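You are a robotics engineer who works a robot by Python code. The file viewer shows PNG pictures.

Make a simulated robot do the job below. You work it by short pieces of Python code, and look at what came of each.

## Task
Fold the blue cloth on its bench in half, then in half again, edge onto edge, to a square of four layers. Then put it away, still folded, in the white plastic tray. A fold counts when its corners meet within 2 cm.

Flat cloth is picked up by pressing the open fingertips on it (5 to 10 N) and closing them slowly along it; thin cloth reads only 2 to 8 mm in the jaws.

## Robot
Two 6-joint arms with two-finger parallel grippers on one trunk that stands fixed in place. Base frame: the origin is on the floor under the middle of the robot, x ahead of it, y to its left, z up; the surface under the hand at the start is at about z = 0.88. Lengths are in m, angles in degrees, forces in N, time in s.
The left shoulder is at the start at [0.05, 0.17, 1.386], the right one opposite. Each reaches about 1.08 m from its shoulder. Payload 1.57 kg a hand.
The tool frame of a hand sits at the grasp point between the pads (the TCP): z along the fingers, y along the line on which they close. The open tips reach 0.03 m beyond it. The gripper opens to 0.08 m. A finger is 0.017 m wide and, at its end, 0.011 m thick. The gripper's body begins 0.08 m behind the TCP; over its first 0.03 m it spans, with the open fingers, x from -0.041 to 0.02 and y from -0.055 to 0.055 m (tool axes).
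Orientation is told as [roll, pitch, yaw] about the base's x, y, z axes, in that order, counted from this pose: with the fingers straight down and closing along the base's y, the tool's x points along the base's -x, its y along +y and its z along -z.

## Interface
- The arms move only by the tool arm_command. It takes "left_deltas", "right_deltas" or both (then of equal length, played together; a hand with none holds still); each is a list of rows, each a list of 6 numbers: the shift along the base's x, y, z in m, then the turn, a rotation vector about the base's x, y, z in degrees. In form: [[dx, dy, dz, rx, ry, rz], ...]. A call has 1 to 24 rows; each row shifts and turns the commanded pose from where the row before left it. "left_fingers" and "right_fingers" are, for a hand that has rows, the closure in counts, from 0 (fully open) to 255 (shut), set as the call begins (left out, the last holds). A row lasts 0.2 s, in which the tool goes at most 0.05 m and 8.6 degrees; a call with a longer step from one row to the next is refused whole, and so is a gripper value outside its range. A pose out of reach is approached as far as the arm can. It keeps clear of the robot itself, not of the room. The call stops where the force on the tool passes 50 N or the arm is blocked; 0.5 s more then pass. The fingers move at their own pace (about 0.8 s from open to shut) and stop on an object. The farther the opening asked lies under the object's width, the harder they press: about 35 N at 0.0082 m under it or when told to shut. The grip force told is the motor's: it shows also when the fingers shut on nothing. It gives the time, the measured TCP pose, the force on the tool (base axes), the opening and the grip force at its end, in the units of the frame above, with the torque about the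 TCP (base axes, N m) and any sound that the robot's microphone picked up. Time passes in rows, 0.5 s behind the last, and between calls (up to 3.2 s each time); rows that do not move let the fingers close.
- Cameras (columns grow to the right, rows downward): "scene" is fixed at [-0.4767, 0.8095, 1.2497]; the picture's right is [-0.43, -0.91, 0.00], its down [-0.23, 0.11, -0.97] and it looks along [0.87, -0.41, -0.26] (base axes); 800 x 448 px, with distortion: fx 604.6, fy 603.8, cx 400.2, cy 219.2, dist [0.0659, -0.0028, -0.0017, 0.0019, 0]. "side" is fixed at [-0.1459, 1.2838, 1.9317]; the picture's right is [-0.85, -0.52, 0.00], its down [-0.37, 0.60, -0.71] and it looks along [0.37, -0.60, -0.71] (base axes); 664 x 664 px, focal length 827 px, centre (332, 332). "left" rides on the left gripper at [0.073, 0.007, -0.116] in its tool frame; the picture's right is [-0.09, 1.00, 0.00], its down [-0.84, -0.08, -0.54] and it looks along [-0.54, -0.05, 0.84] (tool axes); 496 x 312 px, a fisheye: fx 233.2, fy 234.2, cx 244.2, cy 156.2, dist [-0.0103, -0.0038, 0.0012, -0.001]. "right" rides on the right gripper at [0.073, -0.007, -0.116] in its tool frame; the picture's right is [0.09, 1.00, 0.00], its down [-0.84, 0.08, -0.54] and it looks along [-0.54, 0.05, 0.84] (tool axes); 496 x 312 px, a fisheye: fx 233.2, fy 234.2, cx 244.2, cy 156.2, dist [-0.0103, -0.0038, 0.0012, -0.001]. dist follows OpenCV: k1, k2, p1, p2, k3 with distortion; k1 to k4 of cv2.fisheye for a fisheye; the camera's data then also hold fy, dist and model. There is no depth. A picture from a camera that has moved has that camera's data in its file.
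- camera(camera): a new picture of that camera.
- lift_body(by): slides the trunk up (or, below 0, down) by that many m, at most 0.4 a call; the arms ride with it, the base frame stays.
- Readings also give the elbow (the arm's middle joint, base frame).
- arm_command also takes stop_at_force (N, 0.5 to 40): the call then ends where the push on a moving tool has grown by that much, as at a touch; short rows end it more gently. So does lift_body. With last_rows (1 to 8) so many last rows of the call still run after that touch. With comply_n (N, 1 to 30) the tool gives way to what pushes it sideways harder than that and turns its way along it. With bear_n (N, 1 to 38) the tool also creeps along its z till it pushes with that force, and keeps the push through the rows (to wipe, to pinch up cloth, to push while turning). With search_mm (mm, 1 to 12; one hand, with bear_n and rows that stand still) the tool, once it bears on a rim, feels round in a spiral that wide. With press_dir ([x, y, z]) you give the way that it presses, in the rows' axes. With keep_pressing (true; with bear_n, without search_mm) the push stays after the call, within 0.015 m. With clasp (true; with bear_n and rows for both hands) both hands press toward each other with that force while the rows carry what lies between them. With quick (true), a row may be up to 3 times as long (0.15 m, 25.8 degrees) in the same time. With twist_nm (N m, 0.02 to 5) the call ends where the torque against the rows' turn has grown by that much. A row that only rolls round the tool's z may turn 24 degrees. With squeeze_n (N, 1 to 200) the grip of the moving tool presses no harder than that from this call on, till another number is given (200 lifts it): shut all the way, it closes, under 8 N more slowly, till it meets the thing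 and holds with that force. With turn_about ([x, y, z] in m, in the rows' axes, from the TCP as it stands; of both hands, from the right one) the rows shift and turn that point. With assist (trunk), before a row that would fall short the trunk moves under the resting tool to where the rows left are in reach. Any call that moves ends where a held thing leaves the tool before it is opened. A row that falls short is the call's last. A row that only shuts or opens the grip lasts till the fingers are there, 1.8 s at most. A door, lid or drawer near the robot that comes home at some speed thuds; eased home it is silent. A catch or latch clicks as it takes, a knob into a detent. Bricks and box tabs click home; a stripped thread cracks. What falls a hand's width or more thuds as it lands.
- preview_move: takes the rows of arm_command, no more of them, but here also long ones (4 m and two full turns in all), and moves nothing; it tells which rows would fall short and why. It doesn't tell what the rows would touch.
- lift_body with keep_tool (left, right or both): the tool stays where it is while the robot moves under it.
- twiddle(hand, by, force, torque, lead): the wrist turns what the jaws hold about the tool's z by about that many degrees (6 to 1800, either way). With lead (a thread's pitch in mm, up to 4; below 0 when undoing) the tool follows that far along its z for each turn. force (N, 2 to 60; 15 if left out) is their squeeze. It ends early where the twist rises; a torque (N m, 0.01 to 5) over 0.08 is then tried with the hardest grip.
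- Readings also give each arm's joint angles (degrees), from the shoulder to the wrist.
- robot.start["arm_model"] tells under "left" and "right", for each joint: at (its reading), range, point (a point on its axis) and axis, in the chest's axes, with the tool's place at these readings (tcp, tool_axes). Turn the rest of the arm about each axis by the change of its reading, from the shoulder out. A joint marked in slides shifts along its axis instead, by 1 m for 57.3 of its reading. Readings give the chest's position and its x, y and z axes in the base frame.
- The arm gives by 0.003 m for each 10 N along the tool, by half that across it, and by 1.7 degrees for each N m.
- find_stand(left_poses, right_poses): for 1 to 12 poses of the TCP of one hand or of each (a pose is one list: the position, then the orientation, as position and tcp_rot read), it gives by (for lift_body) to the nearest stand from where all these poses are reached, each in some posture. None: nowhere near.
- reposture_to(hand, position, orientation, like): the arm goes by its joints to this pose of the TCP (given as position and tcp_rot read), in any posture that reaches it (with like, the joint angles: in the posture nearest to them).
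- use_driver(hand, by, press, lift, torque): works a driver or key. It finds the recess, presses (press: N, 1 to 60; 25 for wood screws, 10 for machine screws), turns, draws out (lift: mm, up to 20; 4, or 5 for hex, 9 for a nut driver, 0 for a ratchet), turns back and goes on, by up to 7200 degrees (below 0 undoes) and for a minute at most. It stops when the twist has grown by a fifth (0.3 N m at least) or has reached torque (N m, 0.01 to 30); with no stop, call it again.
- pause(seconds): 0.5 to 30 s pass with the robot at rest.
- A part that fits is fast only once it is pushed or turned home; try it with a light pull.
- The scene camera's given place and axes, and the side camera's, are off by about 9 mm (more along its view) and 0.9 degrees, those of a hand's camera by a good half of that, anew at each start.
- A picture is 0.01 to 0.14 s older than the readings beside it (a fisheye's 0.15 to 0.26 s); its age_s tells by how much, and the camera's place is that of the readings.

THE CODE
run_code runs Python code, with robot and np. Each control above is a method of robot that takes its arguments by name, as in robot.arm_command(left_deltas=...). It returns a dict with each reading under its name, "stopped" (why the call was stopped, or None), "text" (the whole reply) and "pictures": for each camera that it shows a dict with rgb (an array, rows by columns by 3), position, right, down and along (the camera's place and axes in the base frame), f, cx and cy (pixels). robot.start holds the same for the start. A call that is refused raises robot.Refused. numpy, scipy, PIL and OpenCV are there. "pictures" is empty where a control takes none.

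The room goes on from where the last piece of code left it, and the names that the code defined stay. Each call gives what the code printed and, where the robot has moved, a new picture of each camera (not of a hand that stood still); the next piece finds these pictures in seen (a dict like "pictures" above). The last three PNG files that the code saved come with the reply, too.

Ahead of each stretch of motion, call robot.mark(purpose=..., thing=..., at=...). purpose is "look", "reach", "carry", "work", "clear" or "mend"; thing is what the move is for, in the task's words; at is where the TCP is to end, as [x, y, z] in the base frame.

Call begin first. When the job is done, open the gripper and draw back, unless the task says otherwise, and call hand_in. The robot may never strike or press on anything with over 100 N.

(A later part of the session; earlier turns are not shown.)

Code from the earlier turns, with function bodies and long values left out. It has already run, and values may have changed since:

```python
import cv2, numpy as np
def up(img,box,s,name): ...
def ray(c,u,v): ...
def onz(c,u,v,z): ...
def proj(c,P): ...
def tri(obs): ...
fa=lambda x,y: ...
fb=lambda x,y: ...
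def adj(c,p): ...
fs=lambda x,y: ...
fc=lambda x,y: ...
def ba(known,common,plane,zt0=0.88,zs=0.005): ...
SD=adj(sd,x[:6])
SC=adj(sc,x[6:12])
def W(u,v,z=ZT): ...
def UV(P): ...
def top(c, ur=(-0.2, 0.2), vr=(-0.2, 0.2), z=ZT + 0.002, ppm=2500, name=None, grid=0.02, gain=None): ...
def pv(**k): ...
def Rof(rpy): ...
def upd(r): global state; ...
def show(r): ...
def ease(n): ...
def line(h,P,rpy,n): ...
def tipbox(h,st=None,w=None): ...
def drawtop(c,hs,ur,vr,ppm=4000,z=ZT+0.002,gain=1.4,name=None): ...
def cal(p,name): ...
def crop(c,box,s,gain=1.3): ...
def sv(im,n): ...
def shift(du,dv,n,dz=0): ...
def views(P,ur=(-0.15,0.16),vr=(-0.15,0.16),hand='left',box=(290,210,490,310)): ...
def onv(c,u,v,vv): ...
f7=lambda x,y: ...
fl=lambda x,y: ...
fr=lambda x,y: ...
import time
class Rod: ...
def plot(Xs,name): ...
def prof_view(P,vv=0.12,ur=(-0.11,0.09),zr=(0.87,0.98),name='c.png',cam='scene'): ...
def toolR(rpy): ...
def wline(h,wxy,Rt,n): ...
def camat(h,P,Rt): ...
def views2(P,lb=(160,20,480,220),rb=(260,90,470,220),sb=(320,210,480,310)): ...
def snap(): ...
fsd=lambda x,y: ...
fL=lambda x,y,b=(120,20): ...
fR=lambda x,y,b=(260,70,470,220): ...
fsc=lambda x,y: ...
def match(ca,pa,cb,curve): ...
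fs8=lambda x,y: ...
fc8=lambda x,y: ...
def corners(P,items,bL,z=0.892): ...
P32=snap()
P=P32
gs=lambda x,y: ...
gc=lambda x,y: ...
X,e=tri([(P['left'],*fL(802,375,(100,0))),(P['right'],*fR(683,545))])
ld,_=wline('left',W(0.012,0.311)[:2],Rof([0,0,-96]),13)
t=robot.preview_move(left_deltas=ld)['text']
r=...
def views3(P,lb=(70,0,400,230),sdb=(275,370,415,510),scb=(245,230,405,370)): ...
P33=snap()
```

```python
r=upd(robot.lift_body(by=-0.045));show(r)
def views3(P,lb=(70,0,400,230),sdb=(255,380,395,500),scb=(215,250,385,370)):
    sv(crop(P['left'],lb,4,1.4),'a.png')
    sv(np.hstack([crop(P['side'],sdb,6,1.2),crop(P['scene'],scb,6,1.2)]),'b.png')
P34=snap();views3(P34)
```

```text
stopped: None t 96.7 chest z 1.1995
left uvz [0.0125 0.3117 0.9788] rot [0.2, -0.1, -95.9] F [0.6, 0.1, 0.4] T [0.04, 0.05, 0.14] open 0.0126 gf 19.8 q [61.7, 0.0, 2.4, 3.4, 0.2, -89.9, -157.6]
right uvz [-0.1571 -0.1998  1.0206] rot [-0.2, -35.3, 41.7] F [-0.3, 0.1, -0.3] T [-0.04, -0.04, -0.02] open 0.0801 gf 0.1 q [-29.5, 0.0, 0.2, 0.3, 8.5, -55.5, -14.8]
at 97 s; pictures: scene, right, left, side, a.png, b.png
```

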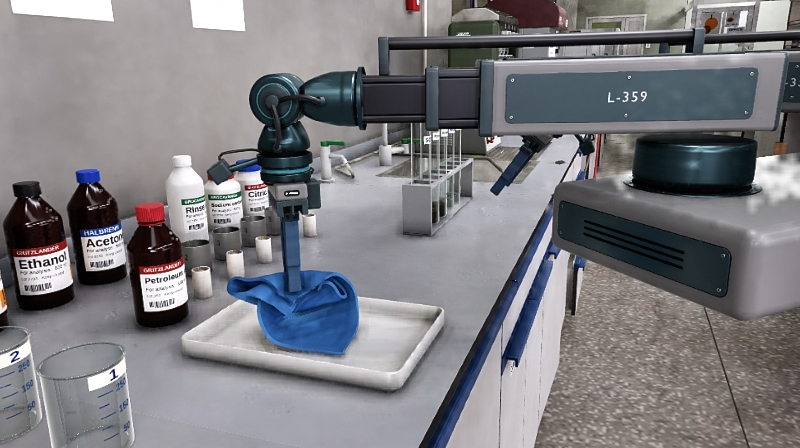

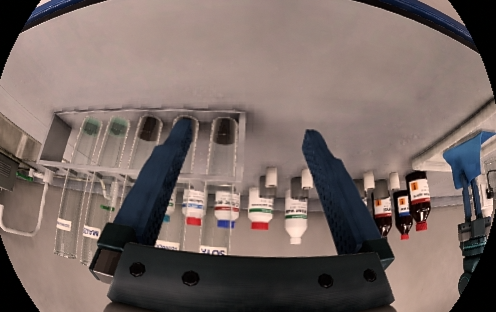

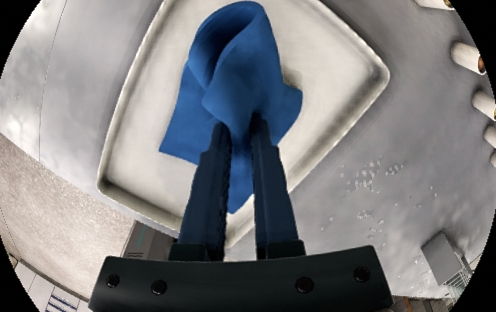

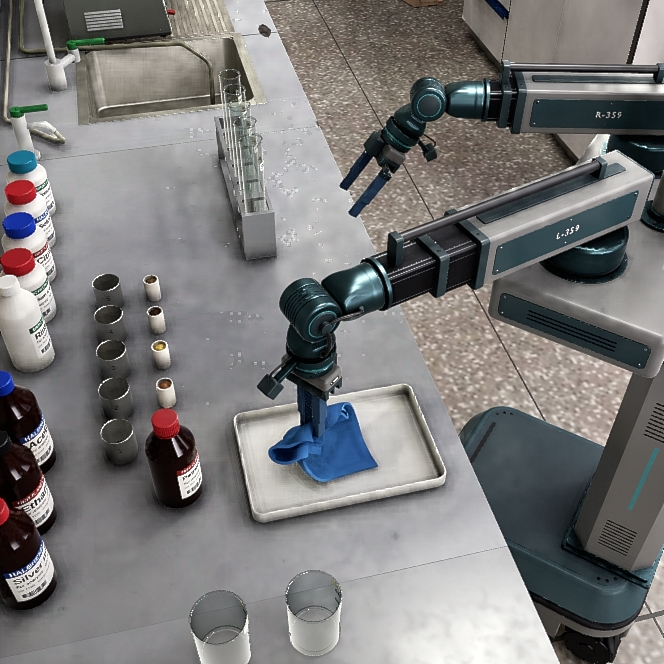

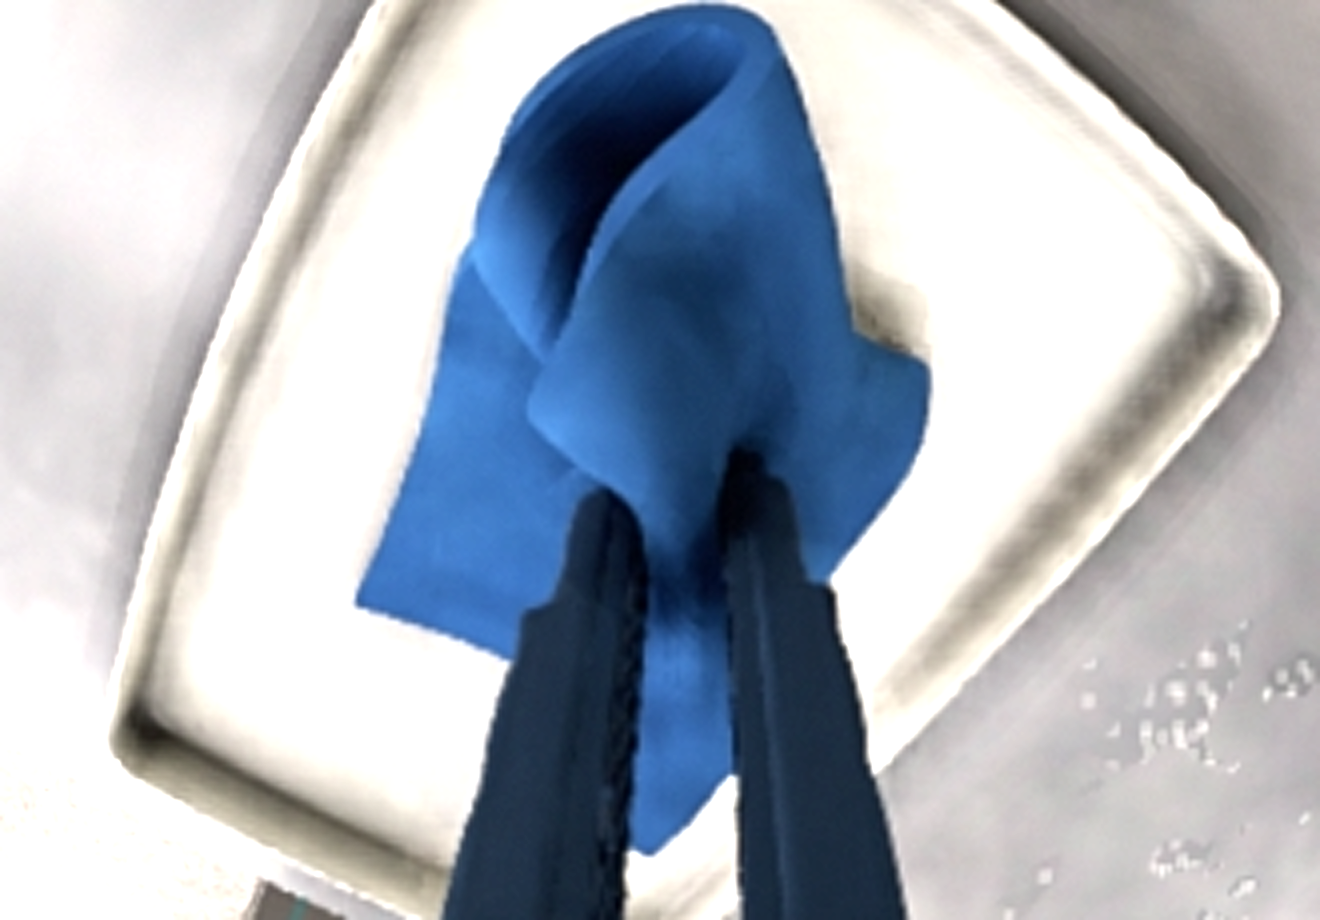

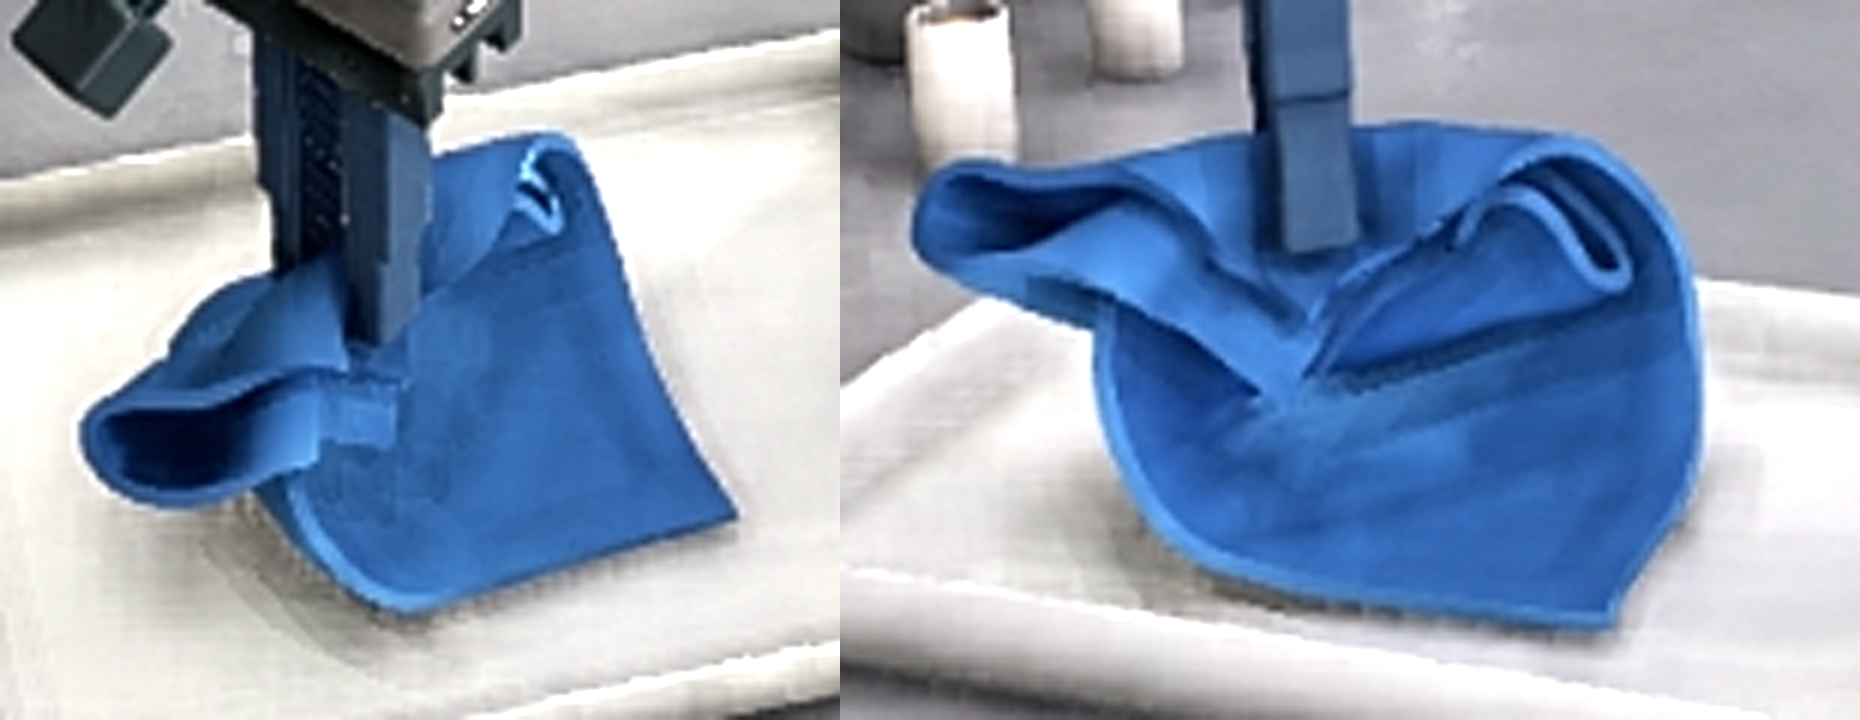

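```python
P=P34
hs=lambda x,y:(255+x/6-0.5,380+y/6-0.5);hc=lambda x,y:(215+(x-840)/6-0.5,250+y/6-0.5);hl=lambda x,y:(70+x/4-0.5,y/4-0.5)
for nm,a,b in[('c1',(737,517),(1615,627)),('c3',(393,440),(1292,402)),('c4',(408,385),(1307,322)),('inner crease',(555,228),(1627,280)),('top tube mouth',(82,430),(913,225))]:
    X,e=tri([(SD,*hs(*a)),(SC,*hc(*b))]);print(nm,UV(X),e)
X,e=tri([(P['left'],*hl(357,603)),(SC,*hc(1615,627)),(SD,*hs(737,517))]);print('c1 L',UV(X),e)
for z in(0.886,0.893,0.90):print('apex',z,UV(onz(P['left'],*hl(928,368),z)))
sv(np.hstack([top(P['left'],(-0.13,0.12),(0.2,0.43),z=0.886,ppm=3400,gain=1.3),top(cal(P,'side'),(-0.13,0.12),(0.2,0.43),z=0.886,ppm=3400,gain=1.1)]),'a.png')
```

```text
c1 [-0.0856  0.3524  0.8852] [0.0004, 0.0004]
c3 [0.0027 0.3363 0.9155] [0.0003, 0.0003]
c4 [-0.0014  0.3345  0.9347] [0.0005, 0.0005]
inner crease [-0.0507  0.2832  0.9304] [0.0027, 0.0027]
top tube mouth [0.0845 0.3541 0.9548] [0.004, 0.004]
c1 L [-0.0859  0.3539  0.8864] [0.0006, 0.0008, 0.0008]
apex 0.886 [0.0544 0.2765 0.886 ]
apex 0.893 [0.055  0.2792 0.893 ]
apex 0.9 [0.0555 0.2819 0.9   ]
at 97 s; pictures: a.png
```

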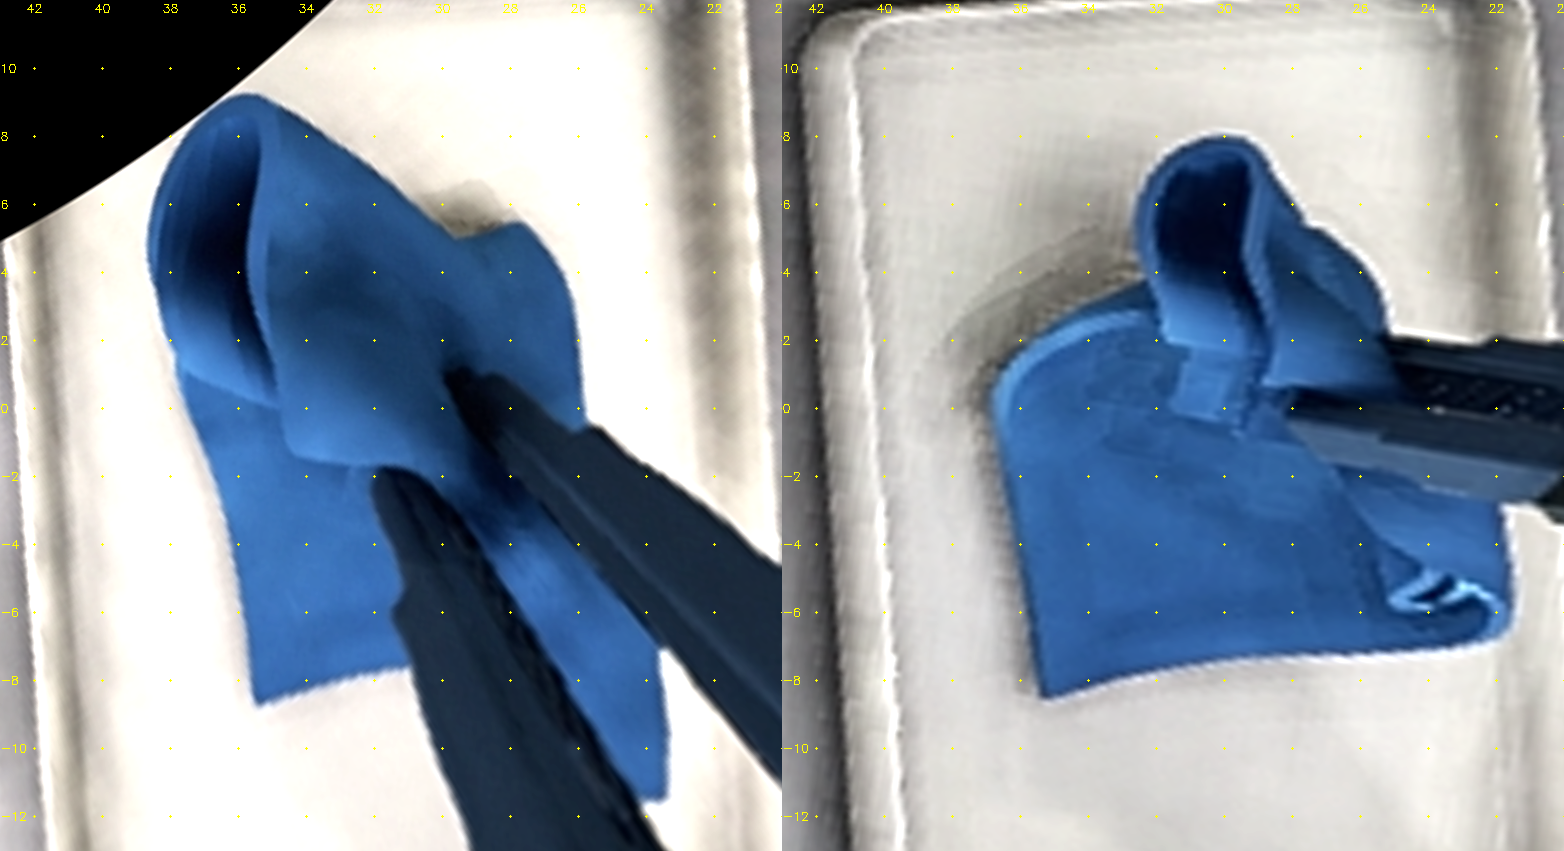

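```python
ld,_=wline('left',W(0.001,0.3045)[:2],Rof([0,0,-80]),5)
r=upd(robot.arm_command(left_deltas=ld));show(r)
P35=snap()
sv(np.hstack([top(P35['left'],(-0.13,0.12),(0.2,0.43),z=0.886,ppm=3400,gain=1.3),top(cal(P35,'side'),(-0.13,0.12),(0.2,0.43),z=0.886,ppm=3400,gain=1.1)]),'c.png')
views3(P35)
```

```text
stopped: None t 98.0 chest z 1.1996
left uvz [0.0017 0.3056 0.9795] rot [0.4, 0.2, -79.9] F [0.5, 0.0, 0.6] T [0.01, 0.03, -0.12] open 0.0125 gf 19.3 q [61.4, 0.0, 2.0, 3.0, 0.1, -89.6, -141.3]
right uvz [-0.1572 -0.1999  1.0206] rot [-0.2, -35.3, 41.7] F [1.0, -0.9, 0.1] T [-0.01, 0.01, -0.04] open 0.0801 gf 0.1 q [-29.5, 0.0, 0.2, 0.3, 8.4, -55.6, -14.8]
at 98 s; pictures: scene, left, side, c.png, a.png, b.png
```

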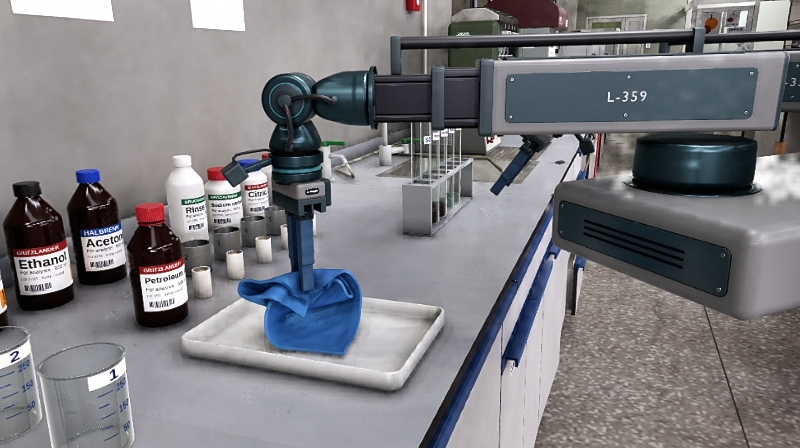

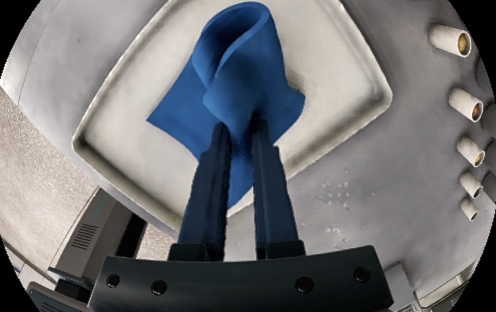

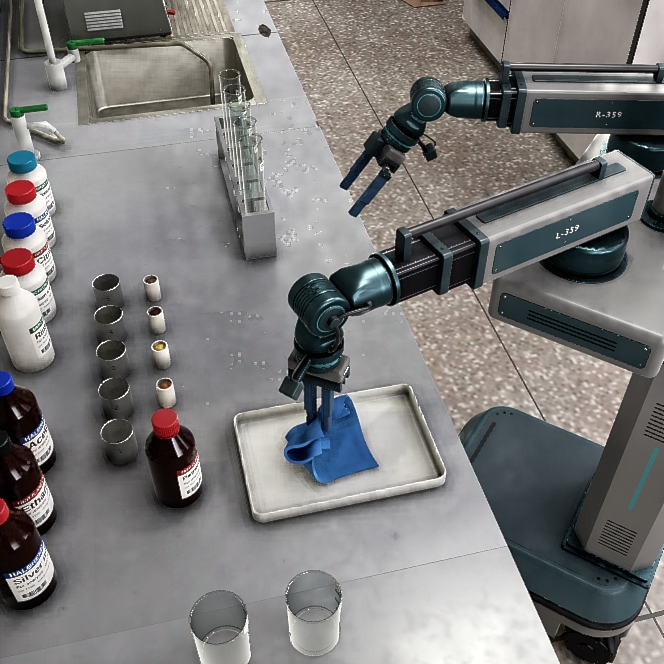

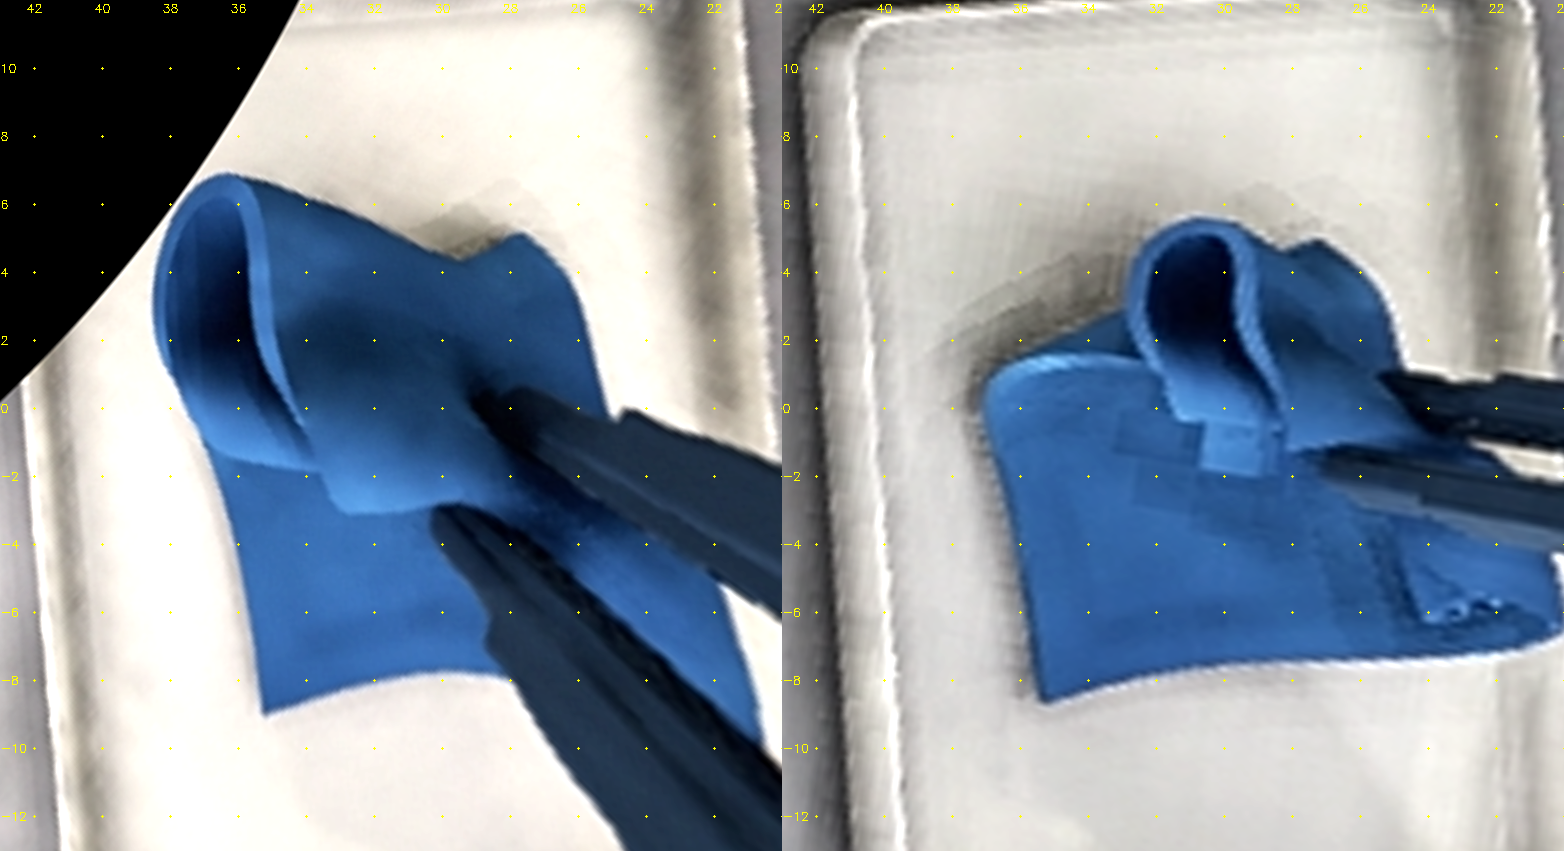

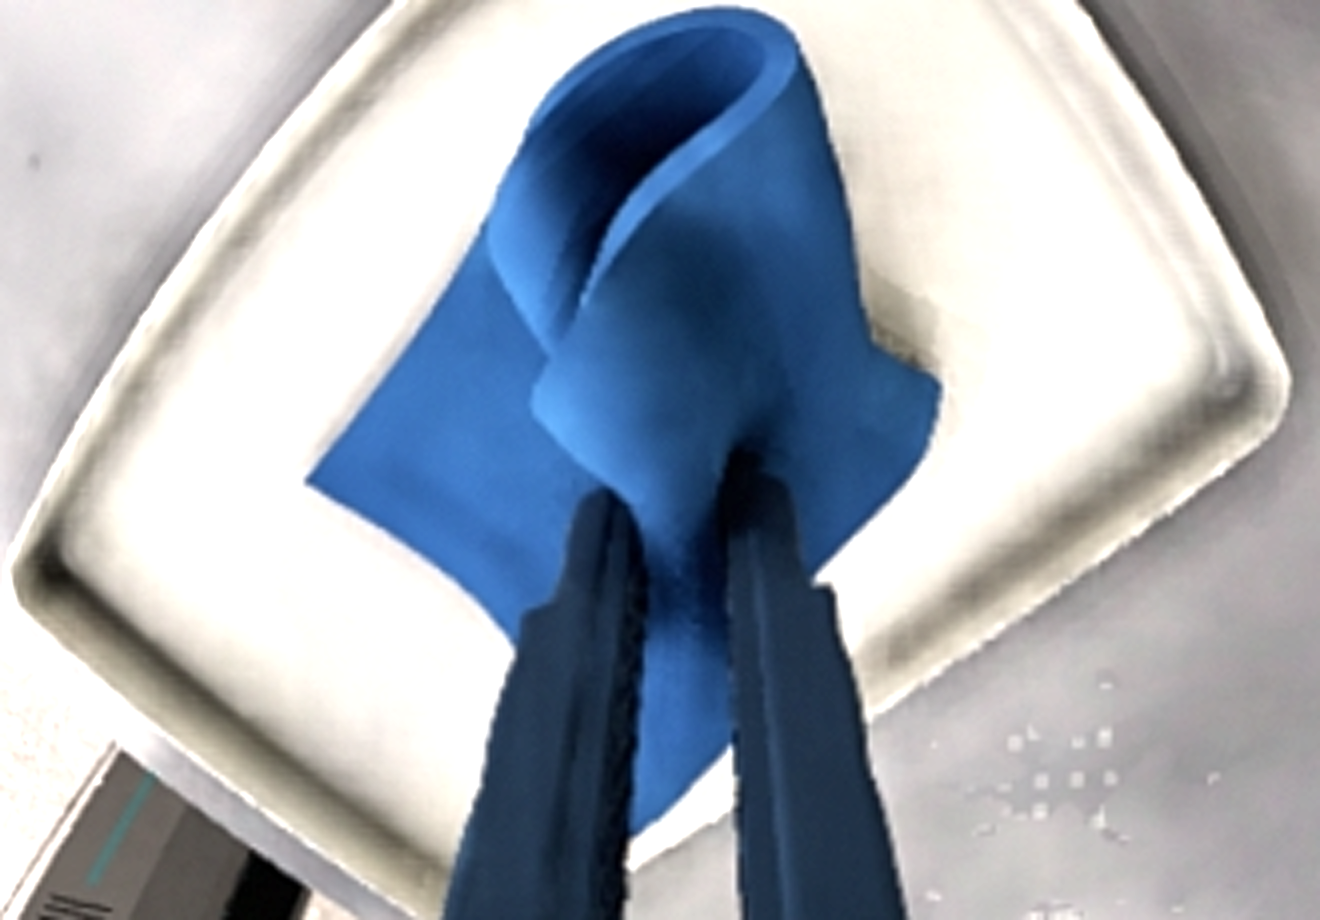

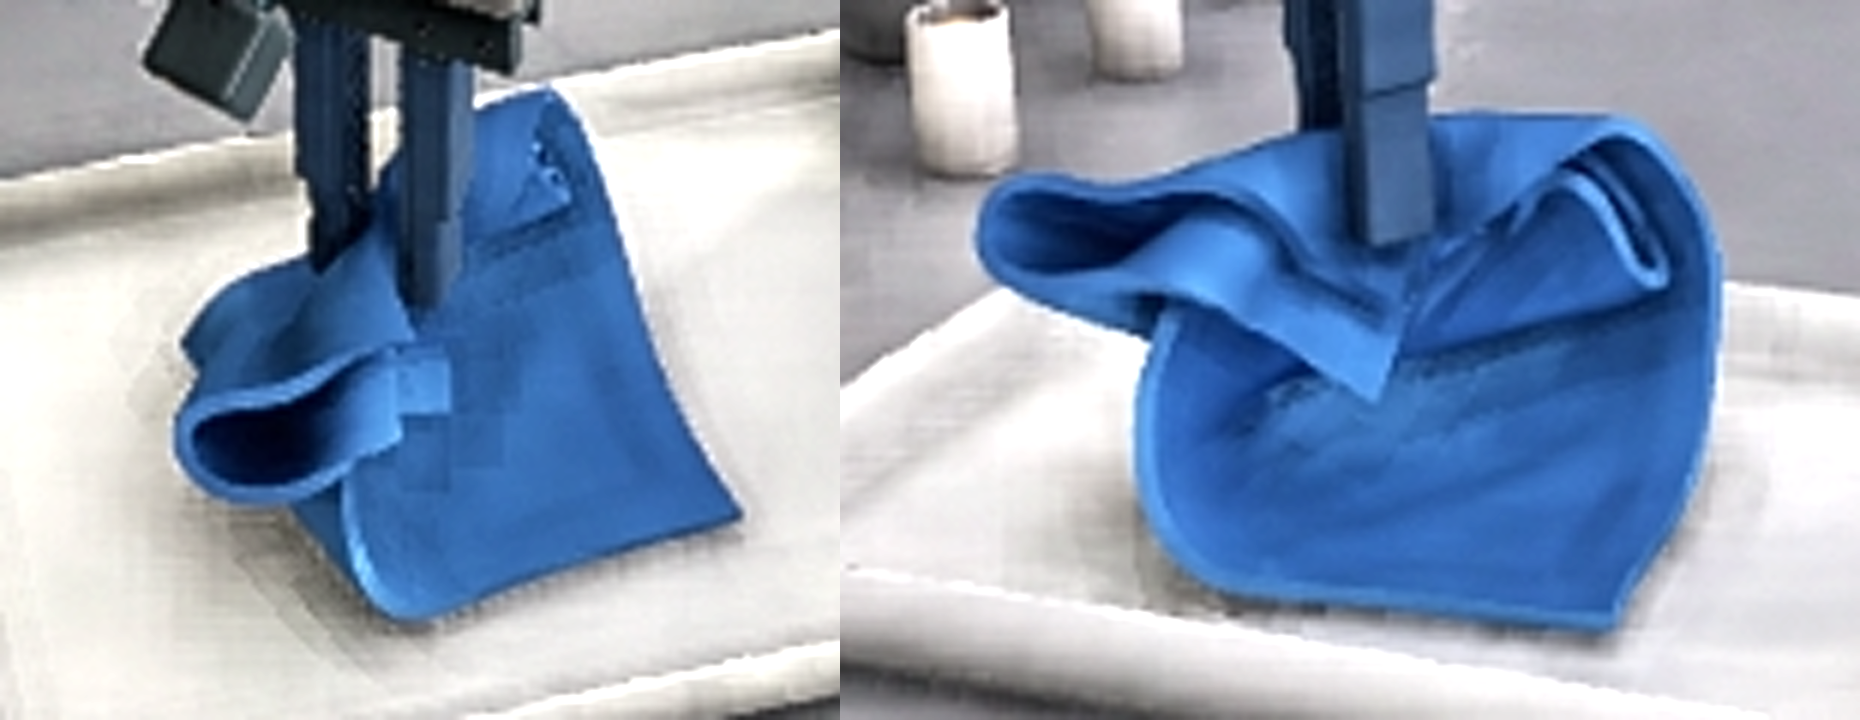

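```python
r=upd(robot.lift_body(by=-0.021));show(r)
P36=snap()
def tops(P,z=0.886,name='c.png'):
    sv(np.hstack([top(P['left'],(-0.13,0.12),(0.2,0.43),z=z,ppm=3400,gain=1.3),top(cal(P,'side'),(-0.13,0.12),(0.2,0.43),z=z,ppm=3400,gain=1.1)]),name)
views3(P36);tops(P36)
```

```text
stopped: None t 98.9 chest z 1.1781
left uvz [0.0011 0.3047 0.957 ] rot [0.3, 0.2, -80.0] F [-0.2, -0.2, -0.5] T [0.02, 0.01, -0.11] open 0.0125 gf 19.6 q [61.3, 0.0, 2.0, 3.0, 0.1, -89.7, -141.3]
right uvz [-0.1557 -0.201   0.9984] rot [-0.2, -35.3, 41.7] F [-0.2, -0.9, 0.0] T [-0.01, -0.02, -0.02] open 0.0801 gf 0.0 q [-29.5, 0.0, 0.2, 0.3, 8.5, -55.6, -14.8]
at 99 s; pictures: scene, right, left, side, a.png, b.png, c.png
```

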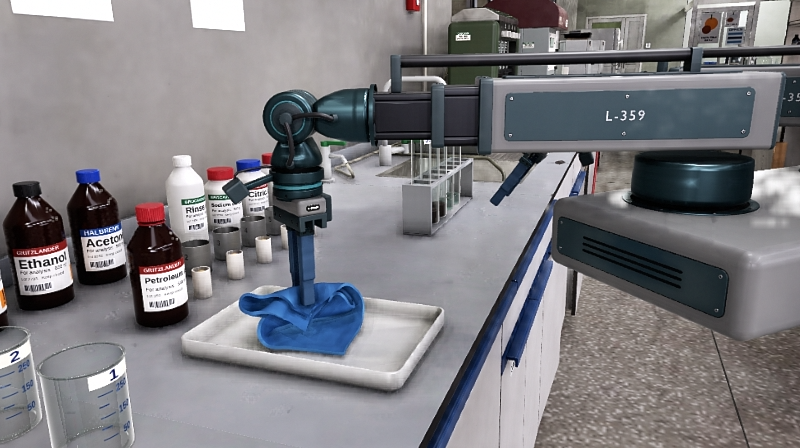

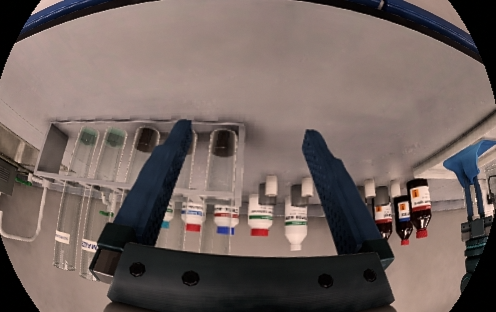

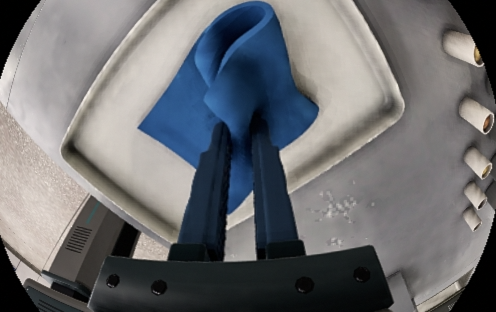

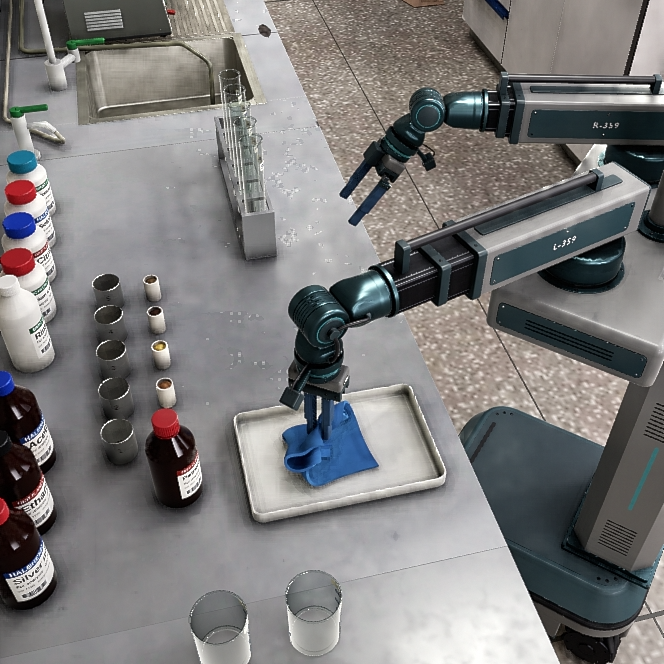

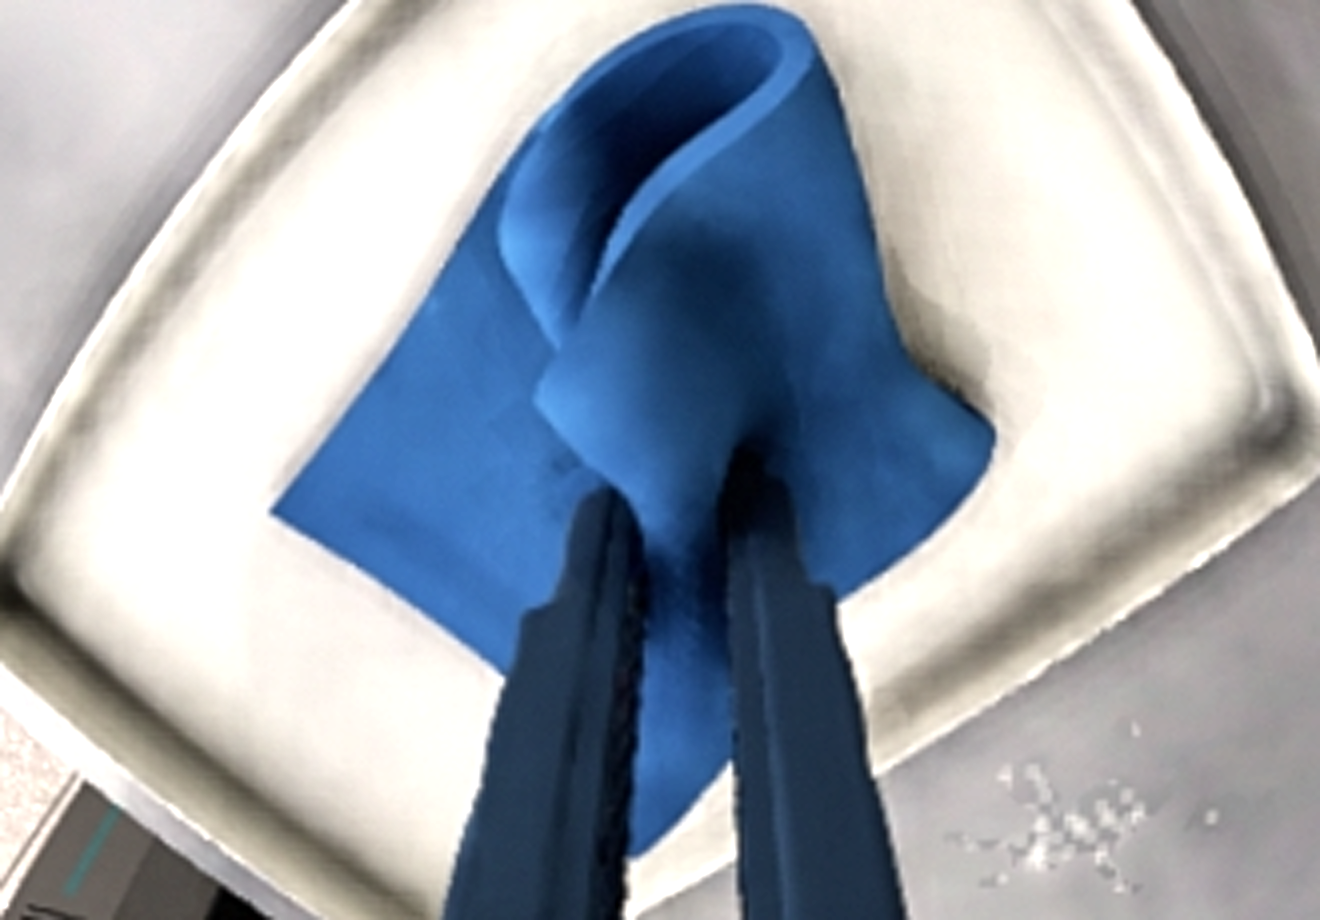

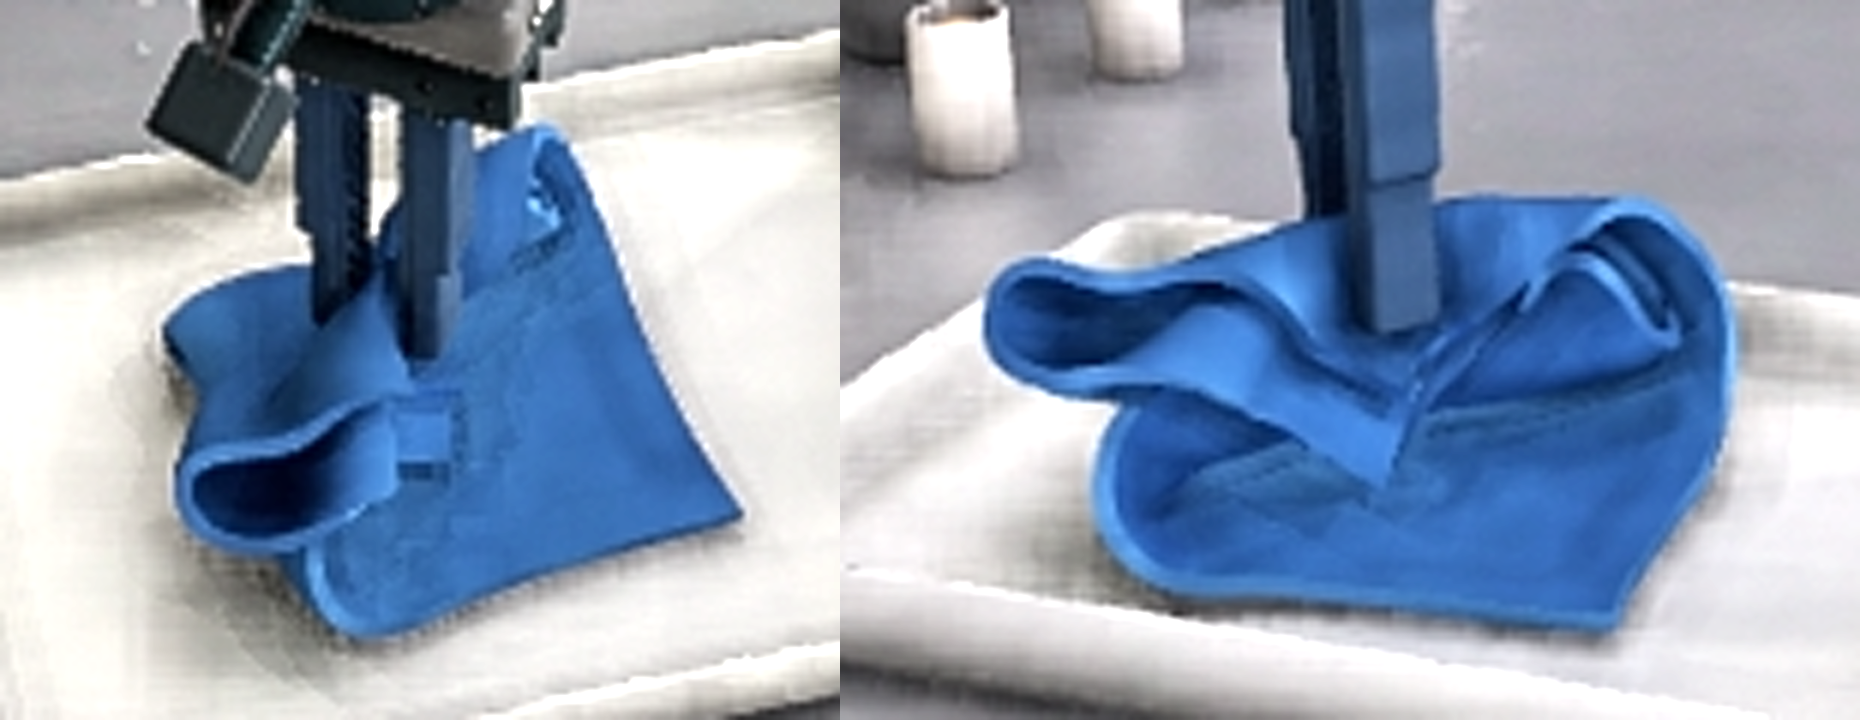

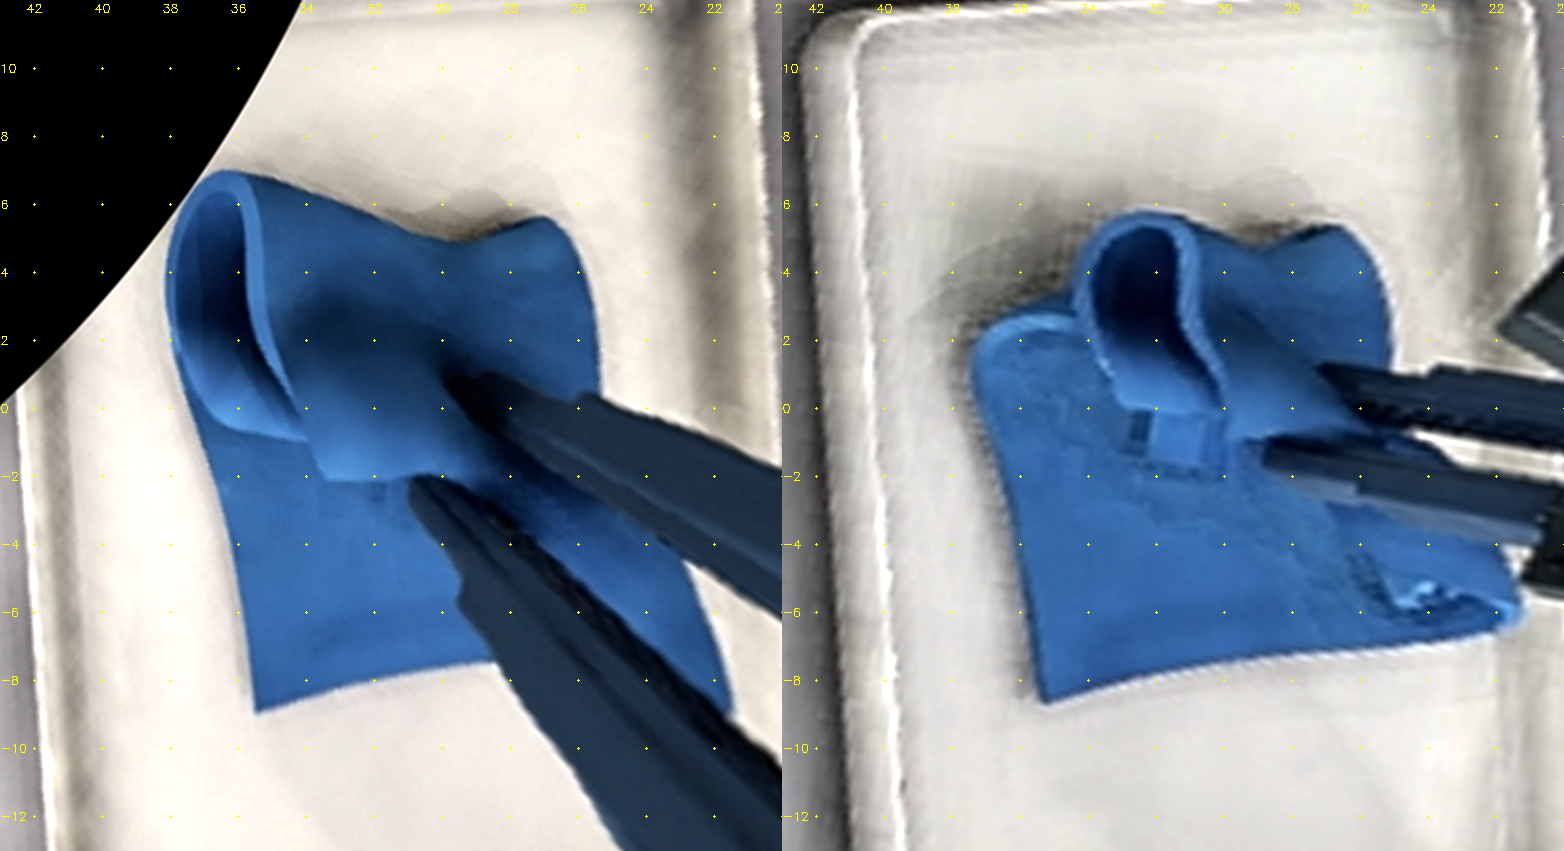

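```python
class Diag:
    def __init__(s,mu=1.0,ell=0.017,muf=1.2):
        s.ds=0.004;s.N=42;s.s=np.arange(s.N)*s.ds;L=s.s[-1]
        s.w=np.maximum(np.minimum(s.s+0.03,L-s.s+0.008),0.02)/0.08;s.w=np.minimum(s.w,1)
        s.B=9.81/s.ds*ell**3*s.w[1:-1];s.mu=mu;s.muf=muf
        s.i0=17;s.i1=33;s.r=0.0032
        X=np.zeros((s.N,2));X[:s.i0+1,0]=s.s[:s.i0+1]
        x0=X[s.i0,0]
        for k in range(1,8):X[s.i0+k]=(x0,k*s.ds)
        X[s.i0+8]=(x0+0.003,7*s.ds+0.0026)
        for k in range(9,17):X[s.i0+k]=(x0+0.006,(16-k)*s.ds)
        for k in range(s.i1+1,s.N):X[k]=(x0+0.006+(k-s.i1)*s.ds,0)
        s.X=X;s.V=np.zeros_like(X);s.anch=X[:,0].copy()
        s.H=np.array([x0+0.003,s.r]);s.open=0.0125;s.grip=True;s.tilt=0
        s.rel=X[s.i0+1:s.i1]-s.H
    def step(s,T,dH=(0,0),open1=None,dt_=0,damp=8):
        dt=6e-5;n=int(T/dt);ds=s.ds;H0=s.H.copy();o0=s.open;t0=s.tilt;m=s.w[:,None]
        for i in range(n):
            a=min(1,(i+1)/(0.75*n));Hn=H0+np.array(dH)*a;on=o0 if open1 is None else o0+(open1-o0)*a
            vH=(Hn-s.H)/dt;vo=(on-s.open)/dt;s.H=Hn;s.open=on;s.tilt=t0+dt_*a
            c,sn=np.cos(s.tilt),np.sin(s.tilt);Rm=np.array([[c,-sn],[sn,c]])
            X=s.X;E=X[1:]-X[:-1];l=np.sqrt((E*E).sum(1));t=E/l[:,None]
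            F=np.zeros_like(X);f=(3e7*s.w[1:]*(l-ds))[:,None]*t;F[:-1]+=f;F[1:]-=f
            th=np.arctan2(t[:-1,0]*t[1:,1]-t[:-1,1]*t[1:,0],(t[:-1]*t[1:]).sum(1));M=s.B*th/ds
            nn=np.stack([-t[:,1],t[:,0]],1)/l[:,None];q=np.zeros(s.N-1);q[:-1]+=M;q[1:]-=M
            f=q[:,None]*nn;F[1:]+=f;F[:-1]-=f;F[:,1]-=9.81*s.w
            pen=-X[:,1];Nn=np.where(pen>0,np.maximum(2e6*pen-400*s.V[:,1],0),0)*s.w;F[:,1]+=Nn
            lim=s.mu*Nn;k=5e5*s.w;ft=np.clip(-k*(X[:,0]-s.anch),-lim,lim);s.anch=X[:,0]+ft/k;F[:,0]+=ft
            Y=(X-s.H)@Rm
            for sg in(-1,1):
                cx=sg*(s.open/2+0.0055)
                d=Y-np.stack([np.clip(Y[:,0],cx-0.0035,cx+0.0035),np.maximum(Y[:,1],0.002)],1);dn=np.sqrt((d*d).sum(1))+1e-9
                pen=s.r+0.002-dn;ix=np.nonzero(pen>0)[0]
                if len(ix):
                    nv=(d[ix]/dn[ix,None])@Rm.T;vr=s.V[ix]-vH-sg*vo/2*Rm[:,0];vn=(vr*nv).sum(1);vt=vr-vn[:,None]*nv
                    Nf=np.maximum(3e6*pen[ix]-400*vn,0)*s.w[ix];vtn=np.sqrt((vt*vt).sum(1))+1e-9
                    F[ix]+=Nf[:,None]*nv-(np.minimum(s.muf*Nf,6000*s.w[ix]*vtn)/vtn)[:,None]*vt
            dv=np.zeros_like(X);e=(s.V[1:]-s.V[:-1])*s.w[1:,None]*150;dv[:-1]+=e;dv[1:]-=e
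            s.V+=dt*((F+dv)/m-damp*s.V);s.V[0]=0;s.X=X+dt*s.V
            if s.grip:s.X[s.i0+1:s.i1]=s.H+s.rel@Rm.T;s.V[s.i0+1:s.i1]=0
def plotd(rows,name):
    im=np.full((230*len(rows),1000,3),255,np.uint8);cols=[(0,0,0),(255,0,0),(0,160,0),(0,0,255),(200,0,200),(0,170,170)]
    for j,(lab,Xs) in enumerate(rows):
        cv2.putText(im,lab,(600,230*j+30),0,0.6,(0,0,0),1)
        for i,X in enumerate(Xs):cv2.polylines(im,[np.stack([30+X[:,0]*2600,230*j+220-X[:,1]*2600],1).astype(np.int32)],False,cols[i%6],2)
    sv(im,name)
import copy
t0=time.time();rows=[]
for mu in(1.0,):
    D0=Diag(mu);D0.step(0.15,damp=30);low=copy.deepcopy(D0)
    D0.step(0.3,(-0.008,0.031),damp=30);mid=copy.deepcopy(D0)
    D0.step(0.3,(-0.012,0.022),damp=30);hi=D0
    tl=copy.deepcopy(mid);tl.step(0.3,(0,0),dt_=np.radians(35),damp=30)
    for lab,D,dx in[('low',low,0.033),('mid',mid,0.033),('high',hi,0.033),('tilt',tl,0.0)]:
        Xs=[D.X];D.grip=False;D.step(0.9,(dx,0),0.078);Xs.append(D.X);D.step(0.3,(0,0.07));Xs.append(D.X)
        rows.append(('%s mu %.1f tip %.3f'%(lab,mu,D.X[-1,0]),Xs))
print(time.time()-t0);plotd(rows,'a.png')
```

```text
25.5433509349823
at 99 s; pictures: a.png
```

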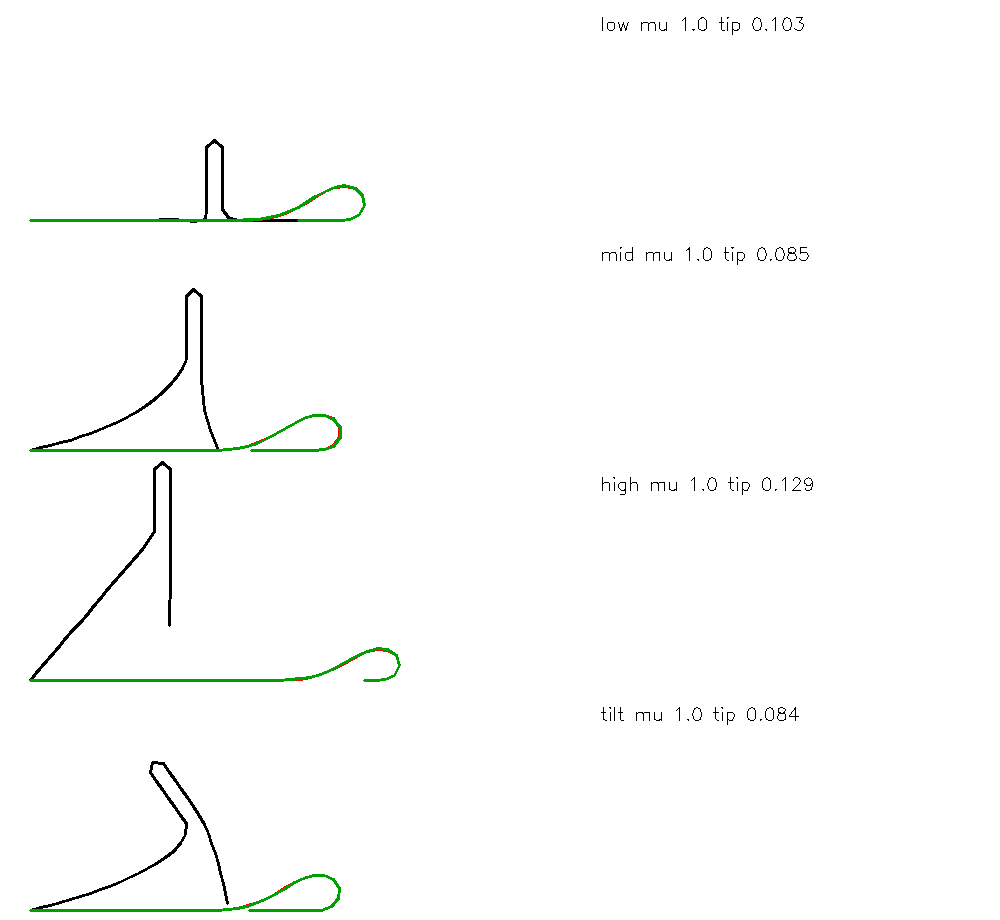

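```python
ld,_=wline('left',W(-0.016,0.3045)[:2],Rof([0,0,-80]),4)
r=upd(robot.arm_command(left_deltas=ld));show(r)
P37=snap()
r=upd(robot.lift_body(by=-0.014));show(r)
P38=snap();views3(P38);tops(P38)
sv(np.vstack([np.hstack([crop(Q_['side'],(270,400,390,495),6,1.3),crop(Q_['scene'],(230,270,380,365),6,1.3)]) for Q_ in(P37,P38)]),'b.png')
```

```text
stopped: None t 99.9 chest z 1.1781
left uvz [-0.0154  0.3043  0.9583] rot [-0.4, 0.0, -80.1] F [-0.1, 0.0, -0.1] T [0.0, -0.03, -0.07] open 0.0125 gf 19.4 q [61.7, 0.0, 1.7, 2.6, -0.3, -90.2, -141.8]
right uvz [-0.1557 -0.201   0.9984] rot [-0.2, -35.2, 41.7] F [0.3, 0.2, 0.4] T [0.02, 0.01, -0.03] open 0.0801 gf 0.1 q [-29.5, 0.0, 0.2, 0.3, 8.4, -55.6, -14.8]
stopped: None t 100.8 chest z 1.1638
left uvz [-0.0158  0.3059  0.9449] rot [-0.4, 0.0, -80.1] F [0.5, -0.7, 0.2] T [-0.02, -0.02, -0.1] open 0.0125 gf 19.8 q [61.8, 0.0, 1.7, 2.6, -0.3, -90.2, -141.9]
right uvz [-0.1557 -0.2014  0.9849] rot [-0.2, -35.0, 41.9] F [0.2, 0.4, 0.1] T [0.02, 0.04, 0.0] open 0.0801 gf 0.0 q [-29.5, 0.0, 0.3, 0.3, 8.4, -55.7, -14.8]
at 101 s; pictures: scene, right, left, side, a.png, c.png, b.png
```

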